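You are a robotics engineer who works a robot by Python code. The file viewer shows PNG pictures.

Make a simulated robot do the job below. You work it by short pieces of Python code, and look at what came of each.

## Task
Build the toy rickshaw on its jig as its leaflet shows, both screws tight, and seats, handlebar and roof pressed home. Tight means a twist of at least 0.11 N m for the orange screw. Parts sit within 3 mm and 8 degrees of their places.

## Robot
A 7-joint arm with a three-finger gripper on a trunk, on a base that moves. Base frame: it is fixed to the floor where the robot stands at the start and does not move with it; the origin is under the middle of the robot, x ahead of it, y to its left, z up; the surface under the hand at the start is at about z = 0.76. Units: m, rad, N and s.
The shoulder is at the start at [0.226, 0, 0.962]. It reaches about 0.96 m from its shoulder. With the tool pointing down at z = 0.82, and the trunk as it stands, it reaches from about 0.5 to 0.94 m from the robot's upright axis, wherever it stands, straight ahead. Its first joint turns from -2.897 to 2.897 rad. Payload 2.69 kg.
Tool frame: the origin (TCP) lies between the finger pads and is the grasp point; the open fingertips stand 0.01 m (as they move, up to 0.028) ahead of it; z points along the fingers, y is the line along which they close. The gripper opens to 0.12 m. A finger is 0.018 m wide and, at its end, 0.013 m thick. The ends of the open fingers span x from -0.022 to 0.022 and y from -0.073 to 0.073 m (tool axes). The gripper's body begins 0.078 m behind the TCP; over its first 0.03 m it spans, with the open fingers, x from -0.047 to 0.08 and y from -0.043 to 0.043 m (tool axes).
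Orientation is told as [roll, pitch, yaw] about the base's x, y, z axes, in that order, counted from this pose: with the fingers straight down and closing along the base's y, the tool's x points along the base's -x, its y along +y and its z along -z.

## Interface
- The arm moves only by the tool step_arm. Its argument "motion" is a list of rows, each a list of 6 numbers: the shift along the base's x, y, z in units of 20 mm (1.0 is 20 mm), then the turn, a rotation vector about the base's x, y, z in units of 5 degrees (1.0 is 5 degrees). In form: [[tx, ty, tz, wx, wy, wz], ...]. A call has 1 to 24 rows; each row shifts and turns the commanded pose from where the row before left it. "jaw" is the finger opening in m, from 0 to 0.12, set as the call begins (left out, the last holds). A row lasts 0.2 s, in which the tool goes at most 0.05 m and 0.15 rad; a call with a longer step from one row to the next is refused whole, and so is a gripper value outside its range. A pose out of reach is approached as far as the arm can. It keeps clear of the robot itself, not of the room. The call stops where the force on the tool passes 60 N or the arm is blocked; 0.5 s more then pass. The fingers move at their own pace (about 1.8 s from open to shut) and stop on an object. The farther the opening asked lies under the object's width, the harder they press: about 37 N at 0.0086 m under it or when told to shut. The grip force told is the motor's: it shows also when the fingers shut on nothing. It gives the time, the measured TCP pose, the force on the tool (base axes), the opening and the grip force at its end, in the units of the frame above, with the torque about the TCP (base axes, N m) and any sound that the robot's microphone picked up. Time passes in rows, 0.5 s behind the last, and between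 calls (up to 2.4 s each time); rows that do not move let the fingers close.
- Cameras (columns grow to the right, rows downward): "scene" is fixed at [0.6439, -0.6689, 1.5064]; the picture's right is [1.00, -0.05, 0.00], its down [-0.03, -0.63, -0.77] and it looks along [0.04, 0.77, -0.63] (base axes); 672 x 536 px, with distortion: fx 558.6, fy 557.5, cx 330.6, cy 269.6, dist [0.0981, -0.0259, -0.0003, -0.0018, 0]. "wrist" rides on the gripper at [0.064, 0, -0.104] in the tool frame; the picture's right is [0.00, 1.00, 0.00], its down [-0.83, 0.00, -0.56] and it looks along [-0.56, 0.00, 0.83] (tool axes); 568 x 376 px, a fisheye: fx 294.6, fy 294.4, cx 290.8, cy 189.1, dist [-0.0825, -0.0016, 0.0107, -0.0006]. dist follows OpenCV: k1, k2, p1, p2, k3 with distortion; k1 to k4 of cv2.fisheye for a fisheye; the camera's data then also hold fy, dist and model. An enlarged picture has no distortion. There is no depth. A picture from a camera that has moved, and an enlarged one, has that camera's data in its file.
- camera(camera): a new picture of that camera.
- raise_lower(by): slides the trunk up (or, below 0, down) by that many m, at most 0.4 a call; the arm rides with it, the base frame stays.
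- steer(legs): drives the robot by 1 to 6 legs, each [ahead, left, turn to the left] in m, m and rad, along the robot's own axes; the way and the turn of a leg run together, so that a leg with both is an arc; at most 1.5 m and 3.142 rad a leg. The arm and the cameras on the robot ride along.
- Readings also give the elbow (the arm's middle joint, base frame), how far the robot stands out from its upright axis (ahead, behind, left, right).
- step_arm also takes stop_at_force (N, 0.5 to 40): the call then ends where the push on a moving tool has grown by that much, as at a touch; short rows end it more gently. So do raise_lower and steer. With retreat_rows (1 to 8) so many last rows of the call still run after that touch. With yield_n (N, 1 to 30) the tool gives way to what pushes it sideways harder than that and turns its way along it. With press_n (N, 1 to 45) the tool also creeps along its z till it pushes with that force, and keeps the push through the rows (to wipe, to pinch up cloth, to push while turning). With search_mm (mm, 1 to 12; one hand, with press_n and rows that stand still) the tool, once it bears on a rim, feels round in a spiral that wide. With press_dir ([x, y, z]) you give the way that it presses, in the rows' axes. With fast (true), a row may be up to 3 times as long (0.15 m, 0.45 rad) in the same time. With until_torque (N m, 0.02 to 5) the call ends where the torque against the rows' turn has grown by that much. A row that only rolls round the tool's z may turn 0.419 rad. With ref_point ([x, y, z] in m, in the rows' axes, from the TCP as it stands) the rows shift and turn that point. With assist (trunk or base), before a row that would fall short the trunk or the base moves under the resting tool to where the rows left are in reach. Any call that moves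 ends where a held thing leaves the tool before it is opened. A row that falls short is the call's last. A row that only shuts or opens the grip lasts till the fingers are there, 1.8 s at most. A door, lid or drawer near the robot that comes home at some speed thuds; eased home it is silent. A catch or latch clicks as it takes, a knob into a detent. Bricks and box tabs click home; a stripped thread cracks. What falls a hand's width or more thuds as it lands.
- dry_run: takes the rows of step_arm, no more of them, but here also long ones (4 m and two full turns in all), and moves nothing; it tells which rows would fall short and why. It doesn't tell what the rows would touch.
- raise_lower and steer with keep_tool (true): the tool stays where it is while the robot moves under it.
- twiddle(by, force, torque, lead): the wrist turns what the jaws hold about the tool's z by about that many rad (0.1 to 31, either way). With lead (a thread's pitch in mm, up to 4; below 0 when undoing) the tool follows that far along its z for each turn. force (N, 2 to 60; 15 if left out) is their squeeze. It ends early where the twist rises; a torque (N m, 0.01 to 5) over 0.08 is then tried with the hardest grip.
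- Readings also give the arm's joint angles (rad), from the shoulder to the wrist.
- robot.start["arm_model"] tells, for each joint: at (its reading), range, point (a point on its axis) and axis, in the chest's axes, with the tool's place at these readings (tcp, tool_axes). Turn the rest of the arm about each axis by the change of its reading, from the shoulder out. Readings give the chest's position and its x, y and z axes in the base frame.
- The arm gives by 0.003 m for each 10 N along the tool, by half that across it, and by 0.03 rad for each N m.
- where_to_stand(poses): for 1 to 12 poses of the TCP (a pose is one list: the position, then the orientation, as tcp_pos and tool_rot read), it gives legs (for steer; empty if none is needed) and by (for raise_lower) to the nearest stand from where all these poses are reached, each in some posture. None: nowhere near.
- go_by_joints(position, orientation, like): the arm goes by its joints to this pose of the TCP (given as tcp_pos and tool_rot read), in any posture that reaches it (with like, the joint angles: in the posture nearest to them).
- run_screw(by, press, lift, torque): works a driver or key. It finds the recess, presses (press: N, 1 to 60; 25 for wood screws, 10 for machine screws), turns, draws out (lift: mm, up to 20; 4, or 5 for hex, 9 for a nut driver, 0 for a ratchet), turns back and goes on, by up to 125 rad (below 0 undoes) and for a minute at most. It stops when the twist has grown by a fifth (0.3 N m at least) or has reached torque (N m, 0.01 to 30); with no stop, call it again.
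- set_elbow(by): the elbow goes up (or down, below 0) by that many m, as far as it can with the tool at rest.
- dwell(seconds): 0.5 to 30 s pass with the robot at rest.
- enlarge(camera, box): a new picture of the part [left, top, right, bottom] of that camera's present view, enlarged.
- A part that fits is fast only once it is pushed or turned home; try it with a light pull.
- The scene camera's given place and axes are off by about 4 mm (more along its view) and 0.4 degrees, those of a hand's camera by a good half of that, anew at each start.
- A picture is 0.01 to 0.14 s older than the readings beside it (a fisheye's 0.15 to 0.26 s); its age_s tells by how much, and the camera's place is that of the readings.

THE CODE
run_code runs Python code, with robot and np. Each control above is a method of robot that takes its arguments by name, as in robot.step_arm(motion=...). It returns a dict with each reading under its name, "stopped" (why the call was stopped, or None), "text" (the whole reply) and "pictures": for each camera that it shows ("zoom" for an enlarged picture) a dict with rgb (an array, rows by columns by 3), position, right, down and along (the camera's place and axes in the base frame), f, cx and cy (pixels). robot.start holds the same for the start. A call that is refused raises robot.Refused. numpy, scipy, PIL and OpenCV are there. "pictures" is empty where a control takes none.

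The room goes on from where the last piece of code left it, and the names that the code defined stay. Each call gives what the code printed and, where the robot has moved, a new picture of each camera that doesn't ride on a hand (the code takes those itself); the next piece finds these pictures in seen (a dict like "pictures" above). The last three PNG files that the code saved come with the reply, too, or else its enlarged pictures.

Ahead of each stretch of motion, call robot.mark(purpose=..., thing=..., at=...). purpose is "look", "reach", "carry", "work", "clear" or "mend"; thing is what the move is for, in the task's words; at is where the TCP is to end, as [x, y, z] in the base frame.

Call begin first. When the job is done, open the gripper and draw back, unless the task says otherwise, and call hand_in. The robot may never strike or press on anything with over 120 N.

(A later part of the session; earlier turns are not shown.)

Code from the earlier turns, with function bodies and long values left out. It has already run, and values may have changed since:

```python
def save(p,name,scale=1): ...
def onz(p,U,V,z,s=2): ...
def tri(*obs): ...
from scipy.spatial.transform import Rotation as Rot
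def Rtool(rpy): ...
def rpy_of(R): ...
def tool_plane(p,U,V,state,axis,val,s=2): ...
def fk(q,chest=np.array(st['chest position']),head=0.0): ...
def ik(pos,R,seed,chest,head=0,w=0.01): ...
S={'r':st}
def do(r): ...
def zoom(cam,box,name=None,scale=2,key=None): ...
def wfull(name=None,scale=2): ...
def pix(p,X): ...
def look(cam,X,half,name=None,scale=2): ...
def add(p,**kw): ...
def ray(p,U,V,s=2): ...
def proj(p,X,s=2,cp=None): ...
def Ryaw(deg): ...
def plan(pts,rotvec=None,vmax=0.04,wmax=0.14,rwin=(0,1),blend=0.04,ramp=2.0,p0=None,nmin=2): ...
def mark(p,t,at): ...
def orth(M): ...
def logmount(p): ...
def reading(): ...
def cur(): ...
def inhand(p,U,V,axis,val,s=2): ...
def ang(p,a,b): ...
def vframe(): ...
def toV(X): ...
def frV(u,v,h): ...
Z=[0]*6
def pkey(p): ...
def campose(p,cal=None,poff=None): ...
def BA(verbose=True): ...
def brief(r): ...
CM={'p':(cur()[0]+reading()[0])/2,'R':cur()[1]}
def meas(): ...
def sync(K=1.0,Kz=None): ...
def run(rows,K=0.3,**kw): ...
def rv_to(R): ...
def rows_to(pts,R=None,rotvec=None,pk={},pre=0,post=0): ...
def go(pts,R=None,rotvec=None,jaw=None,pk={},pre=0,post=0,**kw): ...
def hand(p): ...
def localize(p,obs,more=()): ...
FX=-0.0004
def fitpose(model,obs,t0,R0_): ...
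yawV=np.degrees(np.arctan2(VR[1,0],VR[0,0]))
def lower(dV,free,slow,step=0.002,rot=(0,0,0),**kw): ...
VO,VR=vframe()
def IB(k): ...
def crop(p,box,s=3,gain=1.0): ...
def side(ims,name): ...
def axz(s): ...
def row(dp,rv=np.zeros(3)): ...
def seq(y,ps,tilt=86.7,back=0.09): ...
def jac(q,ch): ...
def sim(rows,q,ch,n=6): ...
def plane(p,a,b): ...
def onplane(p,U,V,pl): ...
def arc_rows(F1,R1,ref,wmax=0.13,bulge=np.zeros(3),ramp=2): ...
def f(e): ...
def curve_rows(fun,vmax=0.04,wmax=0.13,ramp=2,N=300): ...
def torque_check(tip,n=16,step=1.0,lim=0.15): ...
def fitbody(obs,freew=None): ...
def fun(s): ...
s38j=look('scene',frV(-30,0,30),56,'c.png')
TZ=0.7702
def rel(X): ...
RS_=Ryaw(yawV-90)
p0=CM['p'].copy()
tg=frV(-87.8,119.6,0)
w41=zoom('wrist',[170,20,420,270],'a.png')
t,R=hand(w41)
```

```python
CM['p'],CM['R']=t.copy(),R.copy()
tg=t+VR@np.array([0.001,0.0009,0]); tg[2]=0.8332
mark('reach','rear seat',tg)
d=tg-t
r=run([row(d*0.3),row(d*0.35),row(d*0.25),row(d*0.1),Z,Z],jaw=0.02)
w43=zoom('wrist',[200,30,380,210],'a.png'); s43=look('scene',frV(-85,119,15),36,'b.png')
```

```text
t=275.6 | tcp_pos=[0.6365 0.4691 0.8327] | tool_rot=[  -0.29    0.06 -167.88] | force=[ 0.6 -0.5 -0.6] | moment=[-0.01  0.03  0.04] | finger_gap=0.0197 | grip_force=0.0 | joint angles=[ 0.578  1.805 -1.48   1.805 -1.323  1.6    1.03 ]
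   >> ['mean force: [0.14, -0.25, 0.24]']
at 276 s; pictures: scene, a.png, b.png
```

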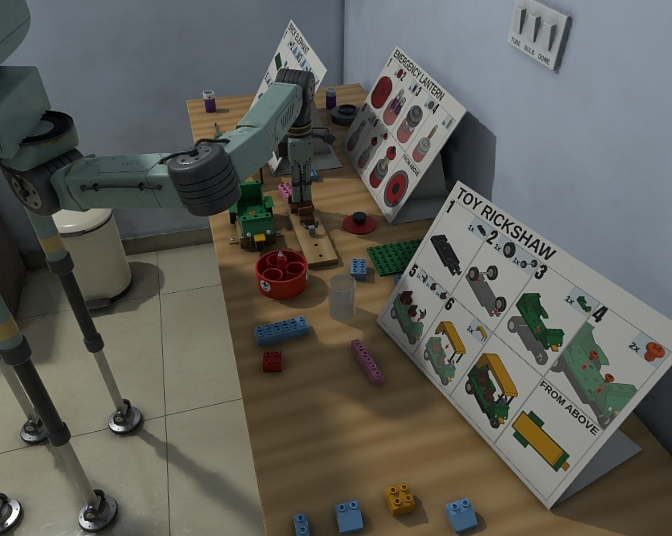

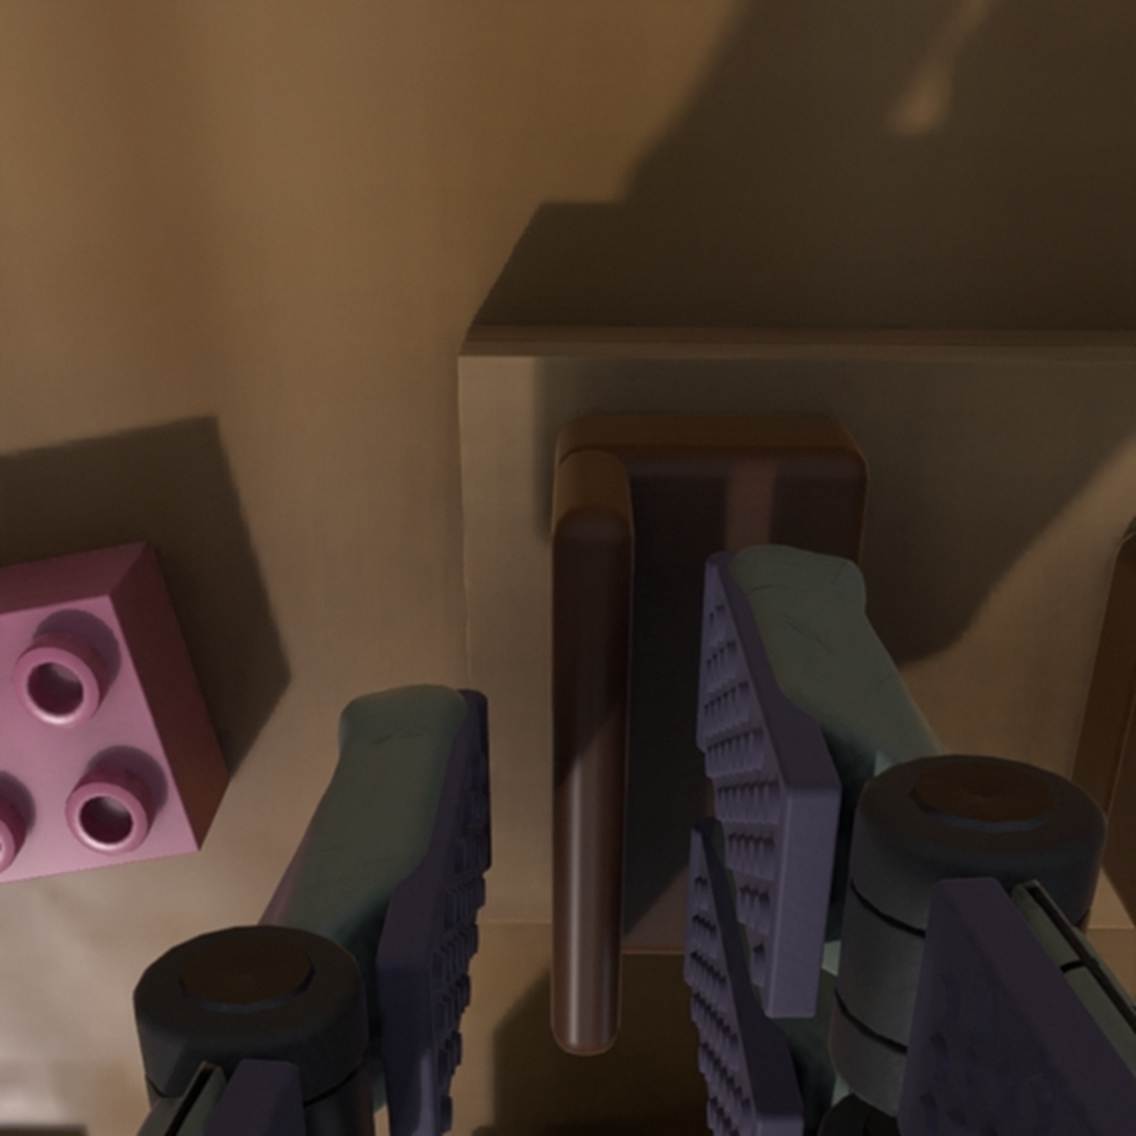

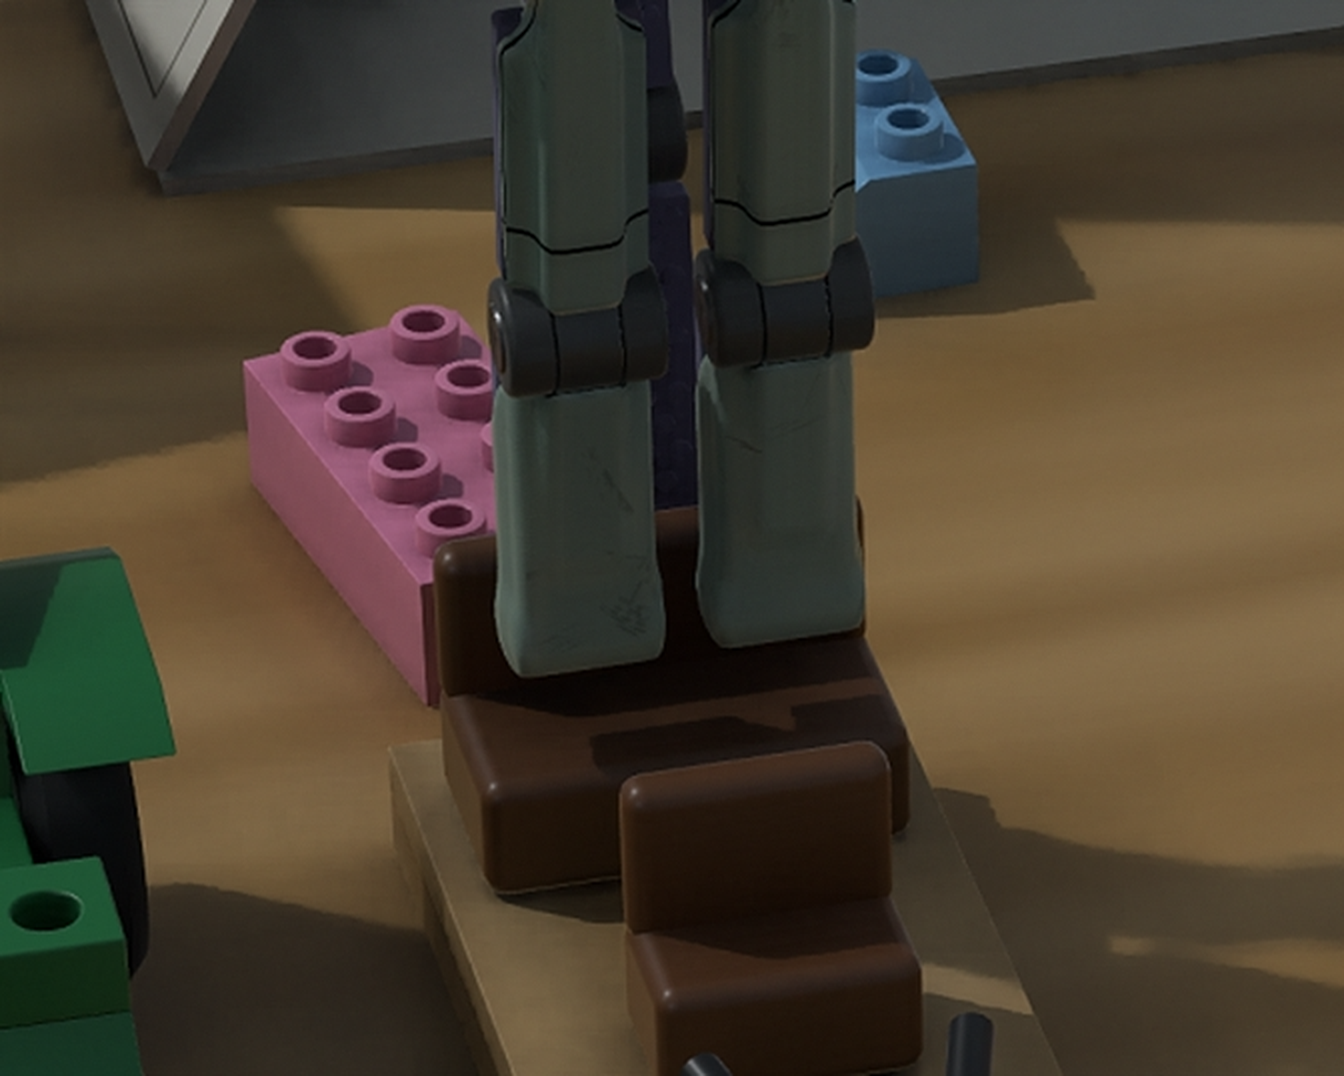

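```python
localize(w43,[('pk8',(57,684)),('pk7',(108,816)),('trayRm',(471,919))])
t,R=hand(w43); print('hand',t,toV(t))
for a,b in [((565,405),(593,520)),((560,729),(586,1050))]:
    X=tri((w41,*a),(w43,*b)); print(X)
for z in (0.024,0.026,0.028):
    print(z,1000*inhand(w43,593,520,2,z),1000*inhand(w43,586,1050,2,z))
for y,uv in [(-0.0099,(486,695)),(0.0099,(708,555)),(0.0099,(695,822))]:
    print(1000*inhand(w43,*uv,1,y), 1000*inhand(w43,*uv,2,0.031))
print(toV(onplane(s43,530,672,*plane) ) if False else '')
```

```text
offset [ 0.07 -1.17  0.95  0.13  0.69 -1.02] res px [-0.3  1.2 -1.6  0.9  2.4 -2.2]
hand [0.6365 0.4692 0.8321] [-86.7 120.2  41.5]
(array([0.6624, 0.4755, 0.8076]), [0.3, 0.3])
(array([0.6084, 0.4638, 0.8049]), [0.2, 0.2])
0.024 [26.7783 -0.2578 24.    ] [-26.4111  -0.3358  24.    ]
0.026 [26.1991 -0.2336 26.    ] [-27.8247  -0.3128  26.    ]
0.028 [25.62   -0.2093 28.    ] [-29.2382  -0.2898  28.    ]
[ 8.3903 -9.9    31.7274] [ 8.6878 -9.8564 31.    ]
[21.8823  9.9    30.63  ] [21.7669  9.9323 31.    ]
[-3.3054  9.9    29.1706] [-4.2294 10.0614 31.    ]
at 276 s; pictures: none, as the robot has not moved
```

```python
r=run([Z,Z,Z],jaw=0.0)
w44=zoom('wrist',[200,30,380,210],'a.png'); s44=look('scene',frV(-30,0,30),56,'b.png')
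```

```text
t=277.0 | tcp_pos=[0.6365 0.4691 0.8327] | tool_rot=[  -0.29    0.06 -167.88] | force=[ 0.1 -0.4  0.3] | moment=[-0.02  0.   -0.02] | finger_gap=0.0074 | grip_force=37.0 | joint angles=[ 0.578  1.805 -1.48   1.805 -1.323  1.6    1.03 ]
   >> ['mean force: [-0.12, -0.02, 0.03]']
at 277 s; pictures: scene, a.png, b.png
```

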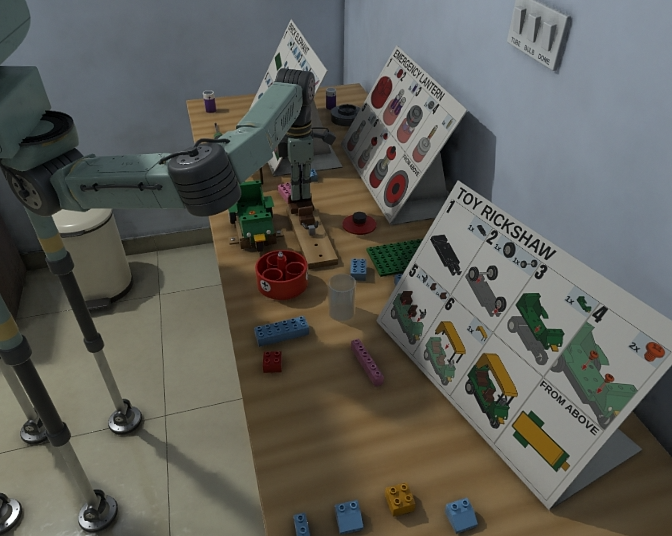

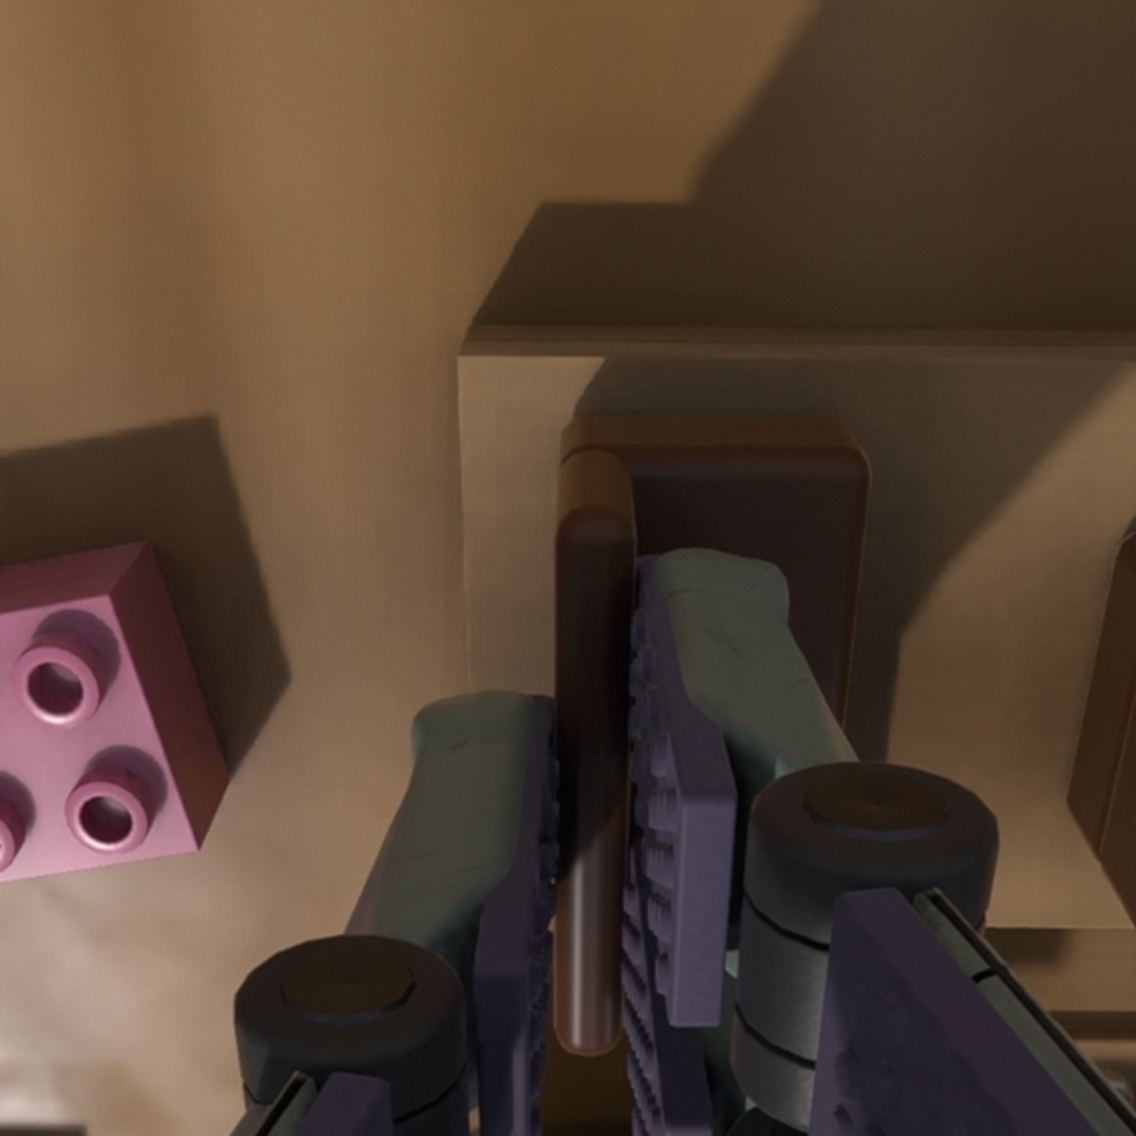

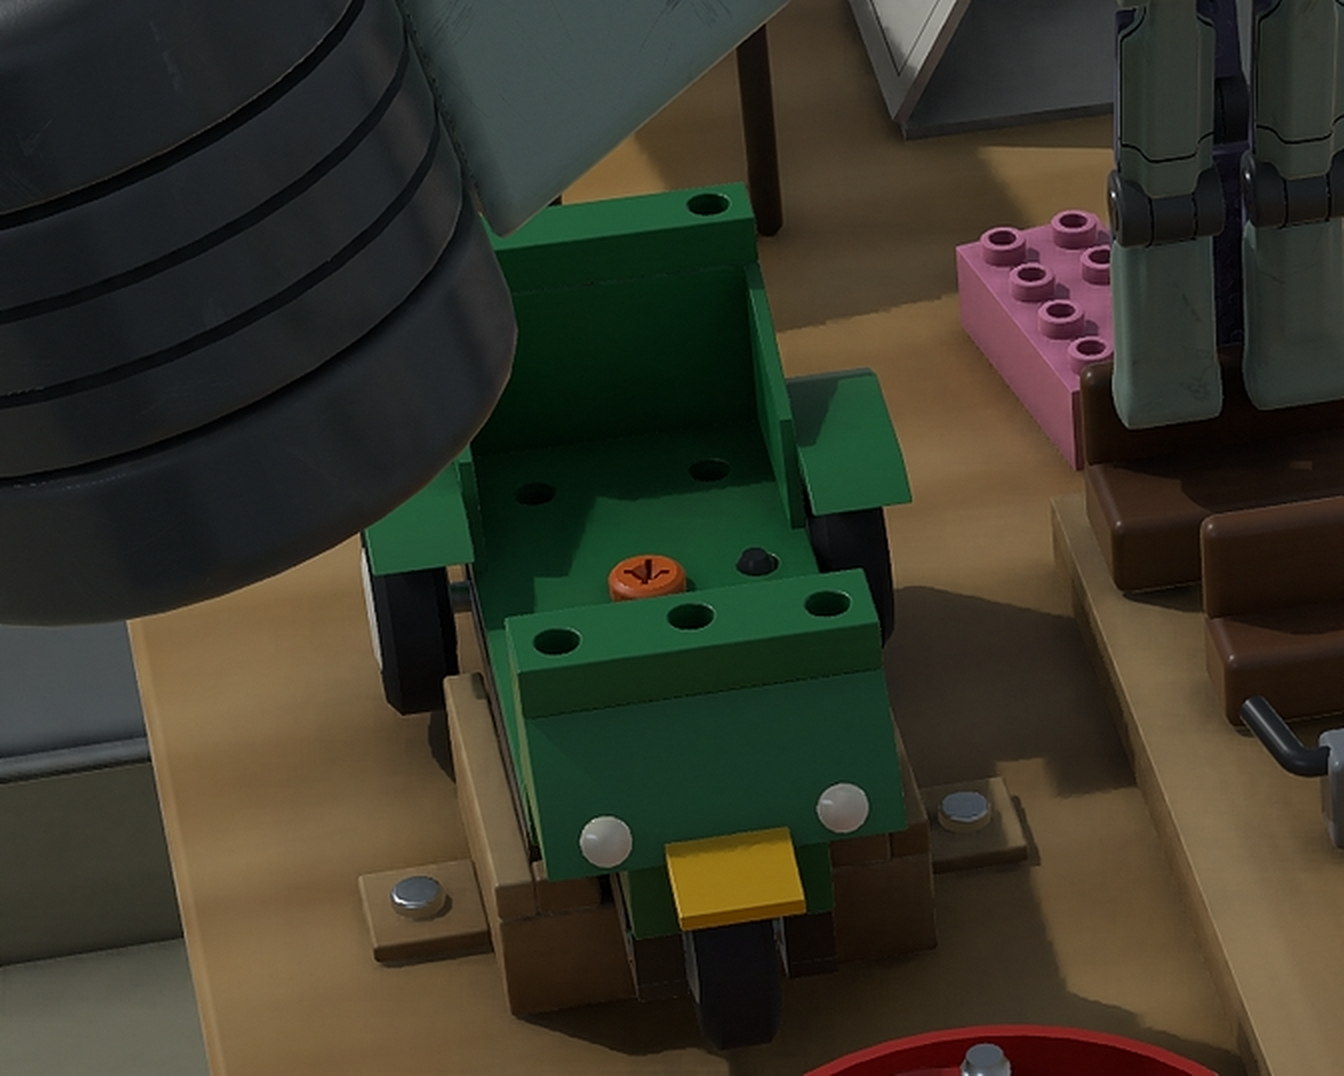

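```python
tb,Rb=fitbody([(s38j,dict(bFp=(556,641),bFc=(690,616),bFm=(827,603),bRp=(459,236),bRm=(708,204),bb2=(534,493),bb1=(710,469)))])
def frB(u,v,h): return tb+Rb@np.array([u,v,h])/1000
def toB(X): return 1000*Rb.T@(np.array(X)-tb)
yawB=np.degrees(np.arctan2(Rb[1,0],Rb[0,0])); print(yawB)
for uv in [(557,475),(871,485),(849,720)]: print(1000*inhand(w44,*uv,2,0.047))
for uv in [(556,530),(636,530),(555,1030),(622,1030)]: print(1000*inhand(w44,*uv,2,0.028))
p0=CM['p'].copy()
tg=frB(-101.6,0,0); tg[2]=0.918
mark('carry','rear seat',[tg[0],tg[1],0.873])
r=go([p0+[0,0,0.03],p0+[0,0,0.092]+VR@[0,-0.02,0],tg+[0,0,0.006],tg],Ryaw(yawB-90),post=2)
w45=zoom('wrist',[180,20,400,240],'a.png'); s45=look('scene',frV(-85,0,60),50,'b.png')
```

```text
body u,v,yaw [-0.397  0.076] -0.9854514414495027 off [0. 0. 0. 0. 0. 0.] res [ 0.5 -0.7  0.2 -0.4 -0.9 -0.3  0.5  0.3 -0.2  0.6  2.   0.  -2.1  0.8]
-79.00158917520017
[24.3488 -3.4576 47.    ]
[23.5761 26.5388 47.    ]
[-0.402 26.942 47.   ]
[24.7619 -3.3388 28.    ]
[24.7984  3.4488 28.    ]
[-26.7242  -3.5211  28.    ]
[-26.6823   3.4113  28.    ]
t=278.9 | tcp_pos=[0.5181 0.4581 0.9199] | tool_rot=[   0.     -0.06 -169.02] | force=[ 0.5  1.2 -0.5] | moment=[-0.01  0.02  0.01] | finger_gap=0.0074 | grip_force=37.2 | joint angles=[ 0.724  1.95  -1.227  2.087 -1.07   1.662  1.262]
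   >> ['mean force: [-0.46, -0.38, -0.29]']
   at [0.5177 0.4585 0.9192] err cam [-0.1 -0.6  0.4] read [ 0.7 -1.5  1.9] rpy [   0.01   -0.08 -168.96]
at 279 s; pictures: scene, a.png, b.png
```

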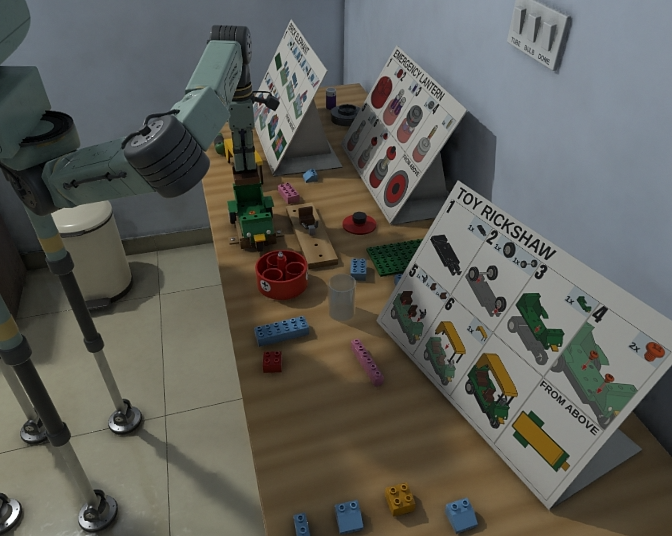

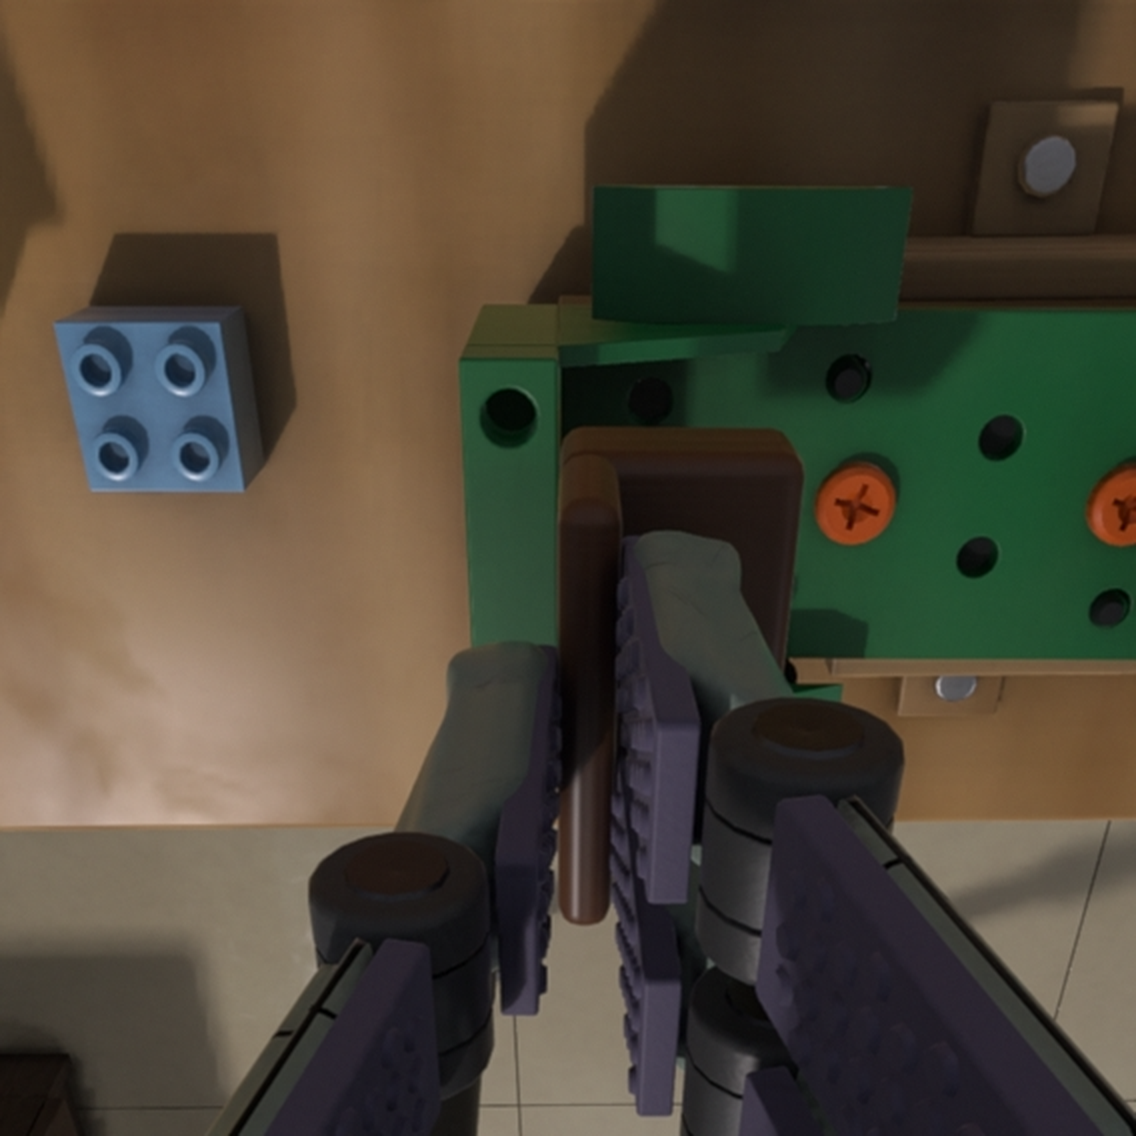

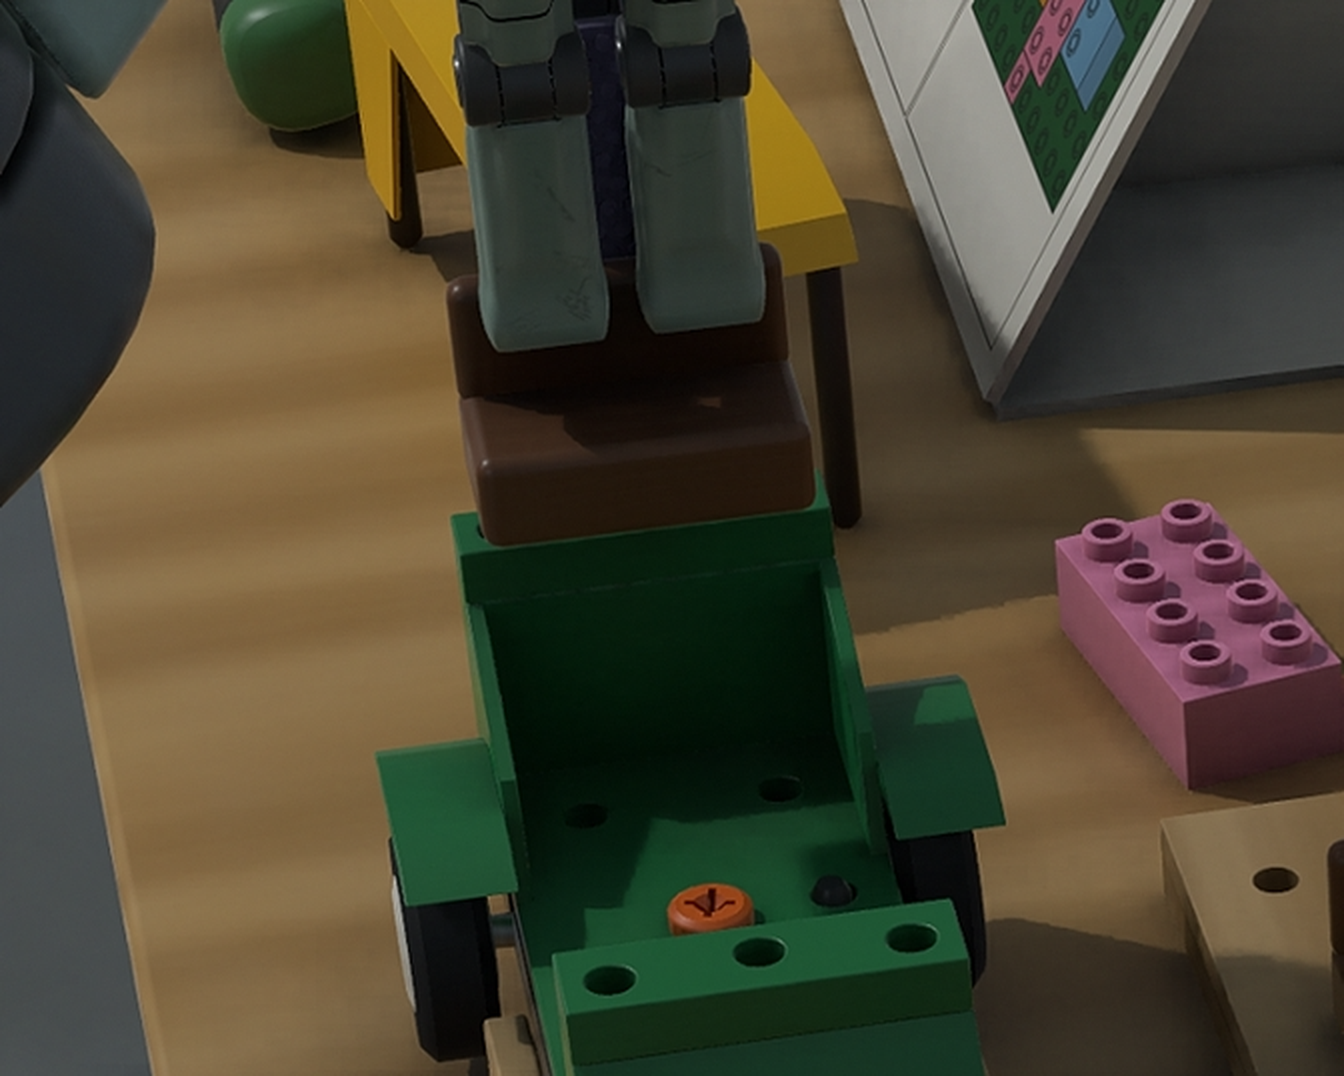

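```python
s45t=look('scene',frV(-60,119,-20),30,'a.png')
tb,Rb=fitbody([(s38j,dict(bFp=(556,641),bFc=(690,616),bFm=(827,603),bRp=(459,236),bRm=(708,204),bb2=(534,493),bb1=(710,469))),
  (w45,dict(bRm=(509,416),bb1=(649,399),bpR=(849,377),bd1=(1001,437),bd2=(977,556),bpF=(1109,607),bbl0=(557,359),bbl1=(461,359),bolt=(956,686)))],w45)
t,R=hand(w45); print('hand in body',toB(t),np.degrees(Rot.from_matrix(Rb.T@R@Ryaw(yawB-90).T@Rb).as_rotvec()))
for uv in [(590,510),(584,920)]: print(1000*inhand(w45,*uv,2,0.025))
for uv in [(596,520),(589,1050)]: print(1000*inhand(w44,*uv,2,0.025))
for uv in [(560,472),(803,480),(788,650)]: print(1000*inhand(w45,*uv,2,0.047))
print('bench centre bottom',toB(t+R@np.array([-0.3,11.6,60.3])/1000))
# scene check: front edge silhouettes
for uv in [(478,520),(814,480),(447,295),(784,262)]:
    for u in (-76,-103): 
        o,d=ray(s45,*uv); o=toB(o); d=Rb.T@d; print(u,o+d*(u-o[0])/d[0],end=' | ')
    print()
```

```text
body u,v,yaw [-0.2893  0.1361] -0.9682546706570972 off [ 0.2  0.8  1.  -0.2  1.5  0.2] res [ 1.  -0.4  0.7 -0.1 -0.4 -0.   0.7  0.6  0.   0.8  2.3  0.3 -1.9  1.   0.6  0.1  1.6  2.7  0.4  0.5 -0.3  1.   0.3  0.3 -0.4  0.4 -1.9 -0.7 -1.
 -1.4  1.5 -2.8]
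hand in body [-101.6683    0.0488  128.818 ] [-0.1128 -0.0896  0.1339]
[26.3604 -0.0471 25.    ]
[-26.8333  -0.1552  25.    ]
[26.49    0.0022 25.    ]
[-27.116   -0.0183  25.    ]
[24.5521 -3.4683 47.    ]
[23.7548 26.3017 47.    ]
[ 1.6707 26.7749 47.    ]
bench centre bottom [-89.9732  -0.3461  68.5369]
-76 [-76.     -29.7608  73.2898] | -103 [-103.      -28.2905   57.563 ] | 
-76 [-76.      26.2995  72.7517] | -103 [-103.       29.1391   57.0118] | 
-76 [-76.     -30.201  115.3151] | -103 [-103.      -28.7415  100.6148] | 
-76 [-76.      24.7002 113.8582] | -103 [-103.       27.5007   99.1224] |
at 279 s; pictures: a.png
```

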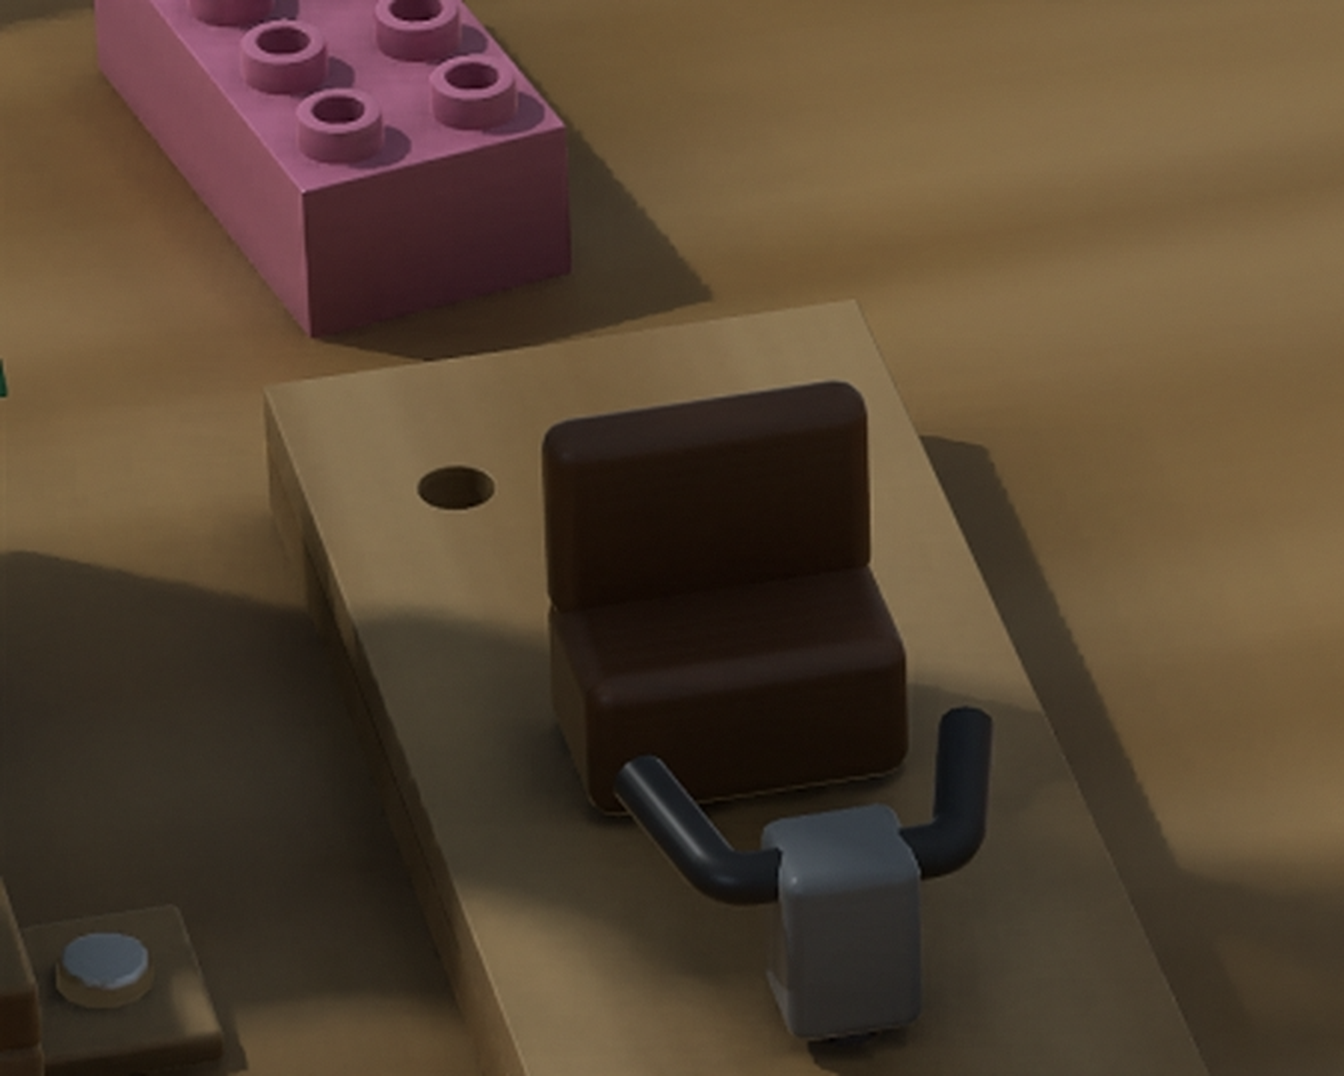

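```python
print('tray hole',toV(onz(s45t,456,487,TZ)))
CM['p'],CM['R']=t.copy(),R.copy()
r=lower((0.5,0.5),0.040,0.004,0.002,stop_at_force=6)
r=run([Z]) if False else r
w46=zoom('wrist',[180,20,400,240],'a.png'); s46=look('scene',frV(-85,0,45),40,'b.png')
```

```text
tray hole [-76.6 103.  -20.5]
t=281.3 | tcp_pos=[0.5194 0.459  0.8733] | tool_rot=[   0.     -0.17 -169.02] | force=[ 0.6 -0.1 -0.6] | moment=[-0.03 -0.01 -0.03] | finger_gap=0.0074 | grip_force=37.4 | joint angles=[ 0.721  1.895 -1.311  2.149 -1.157  1.6    1.285]
at 281 s; pictures: scene, a.png, b.png
```

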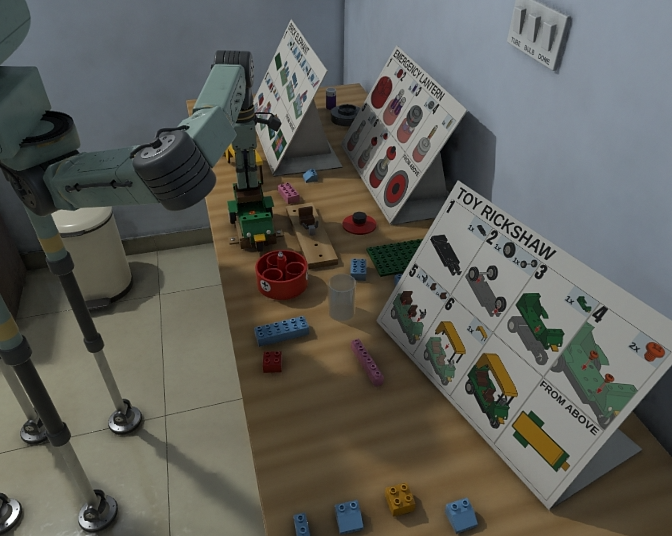

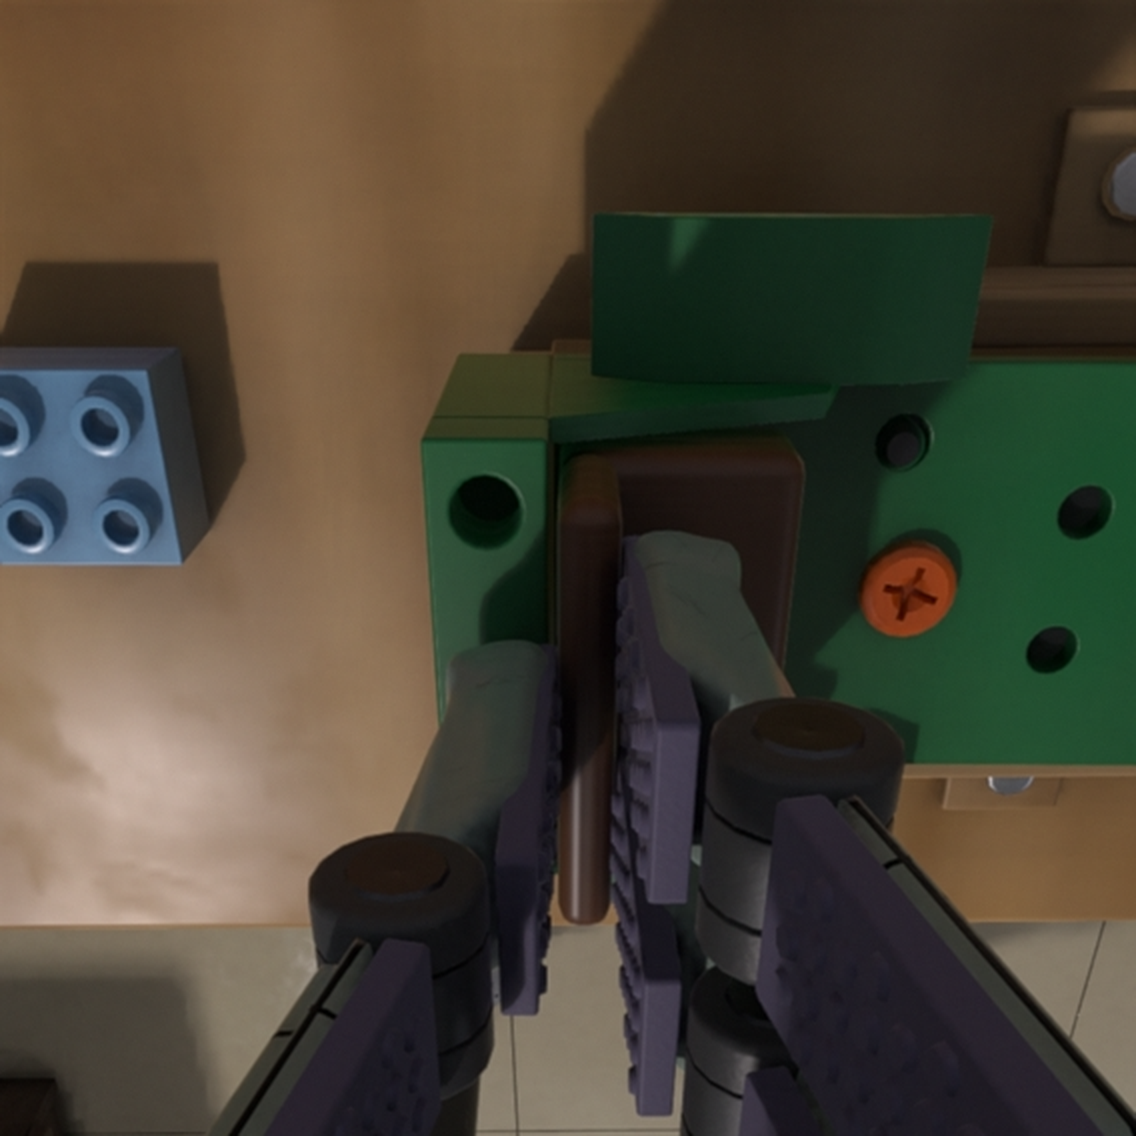

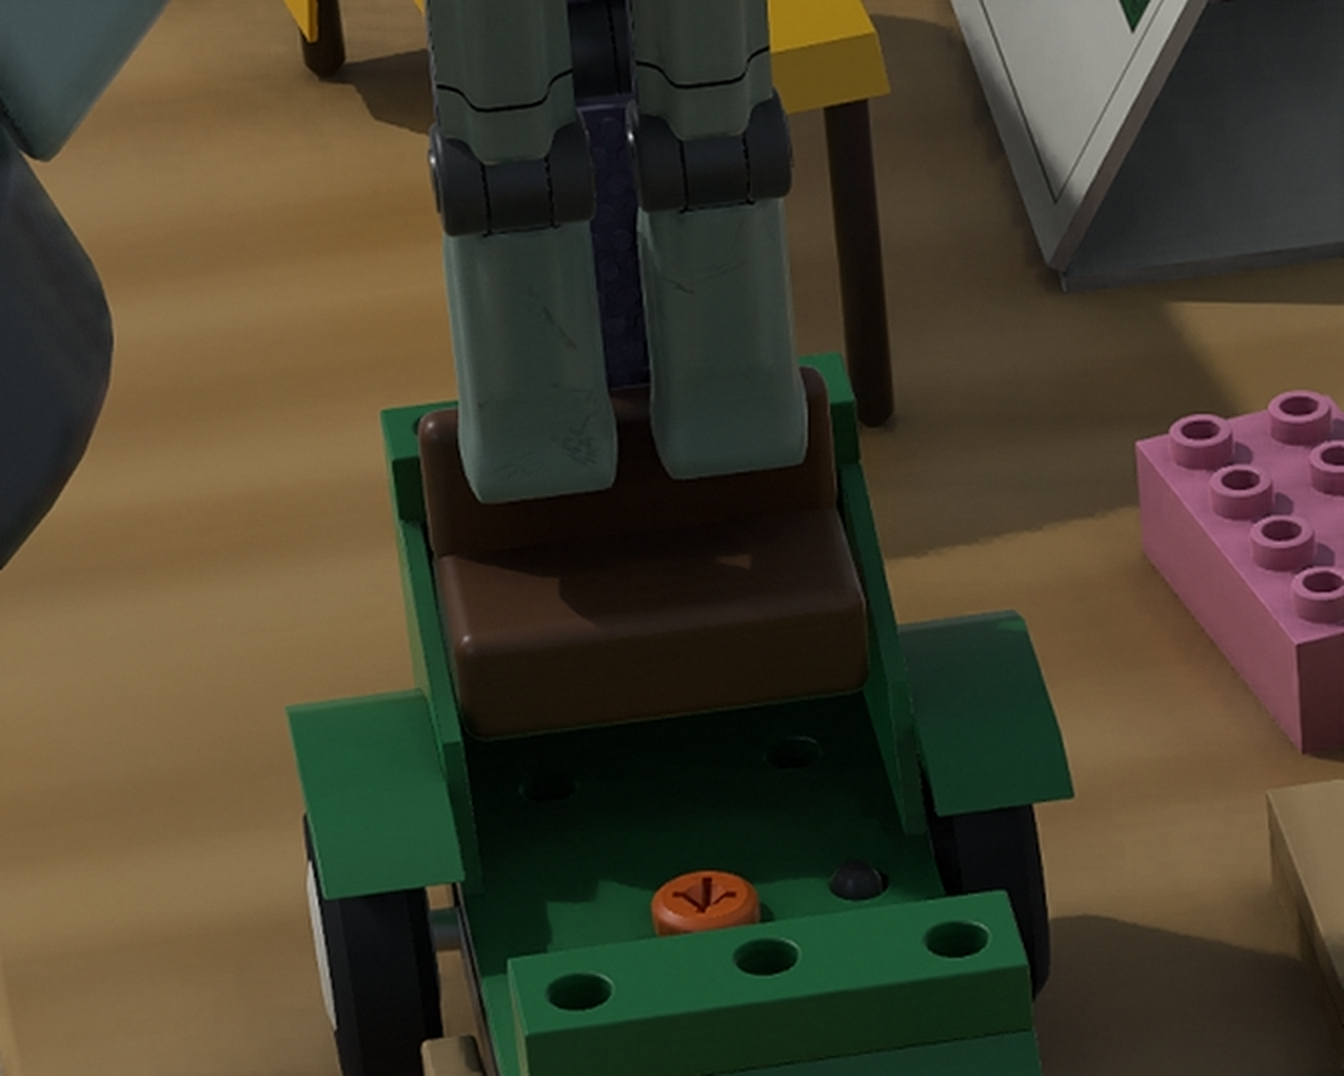

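```python
tb,Rb=fitbody([(s46,dict(bFp=(579,991),bFc=(766,957),bFm=(956,940),bb2=(548,787),bb1=(793,753))),
  (w46,dict(bRm=(486,511),bpR=(905,441),bd1=(1085,512),bd2=(1052,649),bbl0=(547,439),bbl1=(423,439)))],w46)
t,R=hand(w46); print('hand in body',toB(t),np.degrees(Rot.from_matrix(Rb.T@R@Ryaw(yawB-90).T@Rb).as_rotvec()))
print('bench centre bottom',toB(t+R@np.array([-0.3,11.6,60.3])/1000))
for uv in [(459,700),(866,650),(419,430),(828,392)]:
    for u in (-76,-103): 
        o,d=ray(s46,*uv); o=toB(o); d=Rb.T@d; print(u,o+d*(u-o[0])/d[0],end=' | ')
    print()
```

```text
body u,v,yaw [0.0905 0.0735] -0.9783458350977812 off [ 0.6 -0.4  1.1 -0.3  0.9  0.4] res [ 0.5  0.7 -0.1  0.2 -0.7 -0.8  2.8 -0.8 -2.7  0.8  1.5 -0.6 -0.4  0.7  0.6  0.3  0.6 -0.3 -2.   0.3  0.1 -0.3]
hand in body [-101.1634    0.3722   83.7412] [-0.1417 -0.0569  0.0036]
bench centre bottom [-89.5035  -0.0777  23.4537]
-76 [-76.     -28.5034  29.0364] | -103 [-103.      -27.0078   12.2231] | 
-76 [-76.      27.0804  28.3662] | -103 [-103.       29.9343   11.5365] | 
-76 [-76.     -29.3273  71.3027] | -103 [-103.      -27.8518   55.5221] | 
-76 [-76.      25.1825  69.1417] | -103 [-103.       27.9899   53.3084] |
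at 281 s; pictures: none, as the robot has not moved
```

```python
r=run([row([0,0,-0.0014])])
r=run([Z,Z],jaw=0.016)
w47=zoom('wrist',[180,20,400,240],'a.png'); s47=look('scene',frV(-85,0,45),40,'b.png')
```

```text
t=281.7 | tcp_pos=[0.5186 0.4587 0.8728] | tool_rot=[   0.     -0.06 -169.02] | force=[ 0.3 -0.4  3.3] | moment=[ 0.02 -0.01 -0.01] | finger_gap=0.0074 | grip_force=36.5 | joint angles=[ 0.721  1.894 -1.314  2.149 -1.159  1.599  1.285]
t=282.7 | tcp_pos=[0.5186 0.4585 0.8731] | tool_rot=[  -0.06    0.06 -169.02] | force=[ 0.5 -1.2  3.3] | moment=[0.02 0.02 0.05] | finger_gap=0.016 | grip_force=0.1 | joint angles=[ 0.723  1.894 -1.312  2.15  -1.161  1.599  1.285]
   >> ['mean force: [-0.11, -1.02, 3.37]']
at 283 s; pictures: scene, a.png, b.png
```

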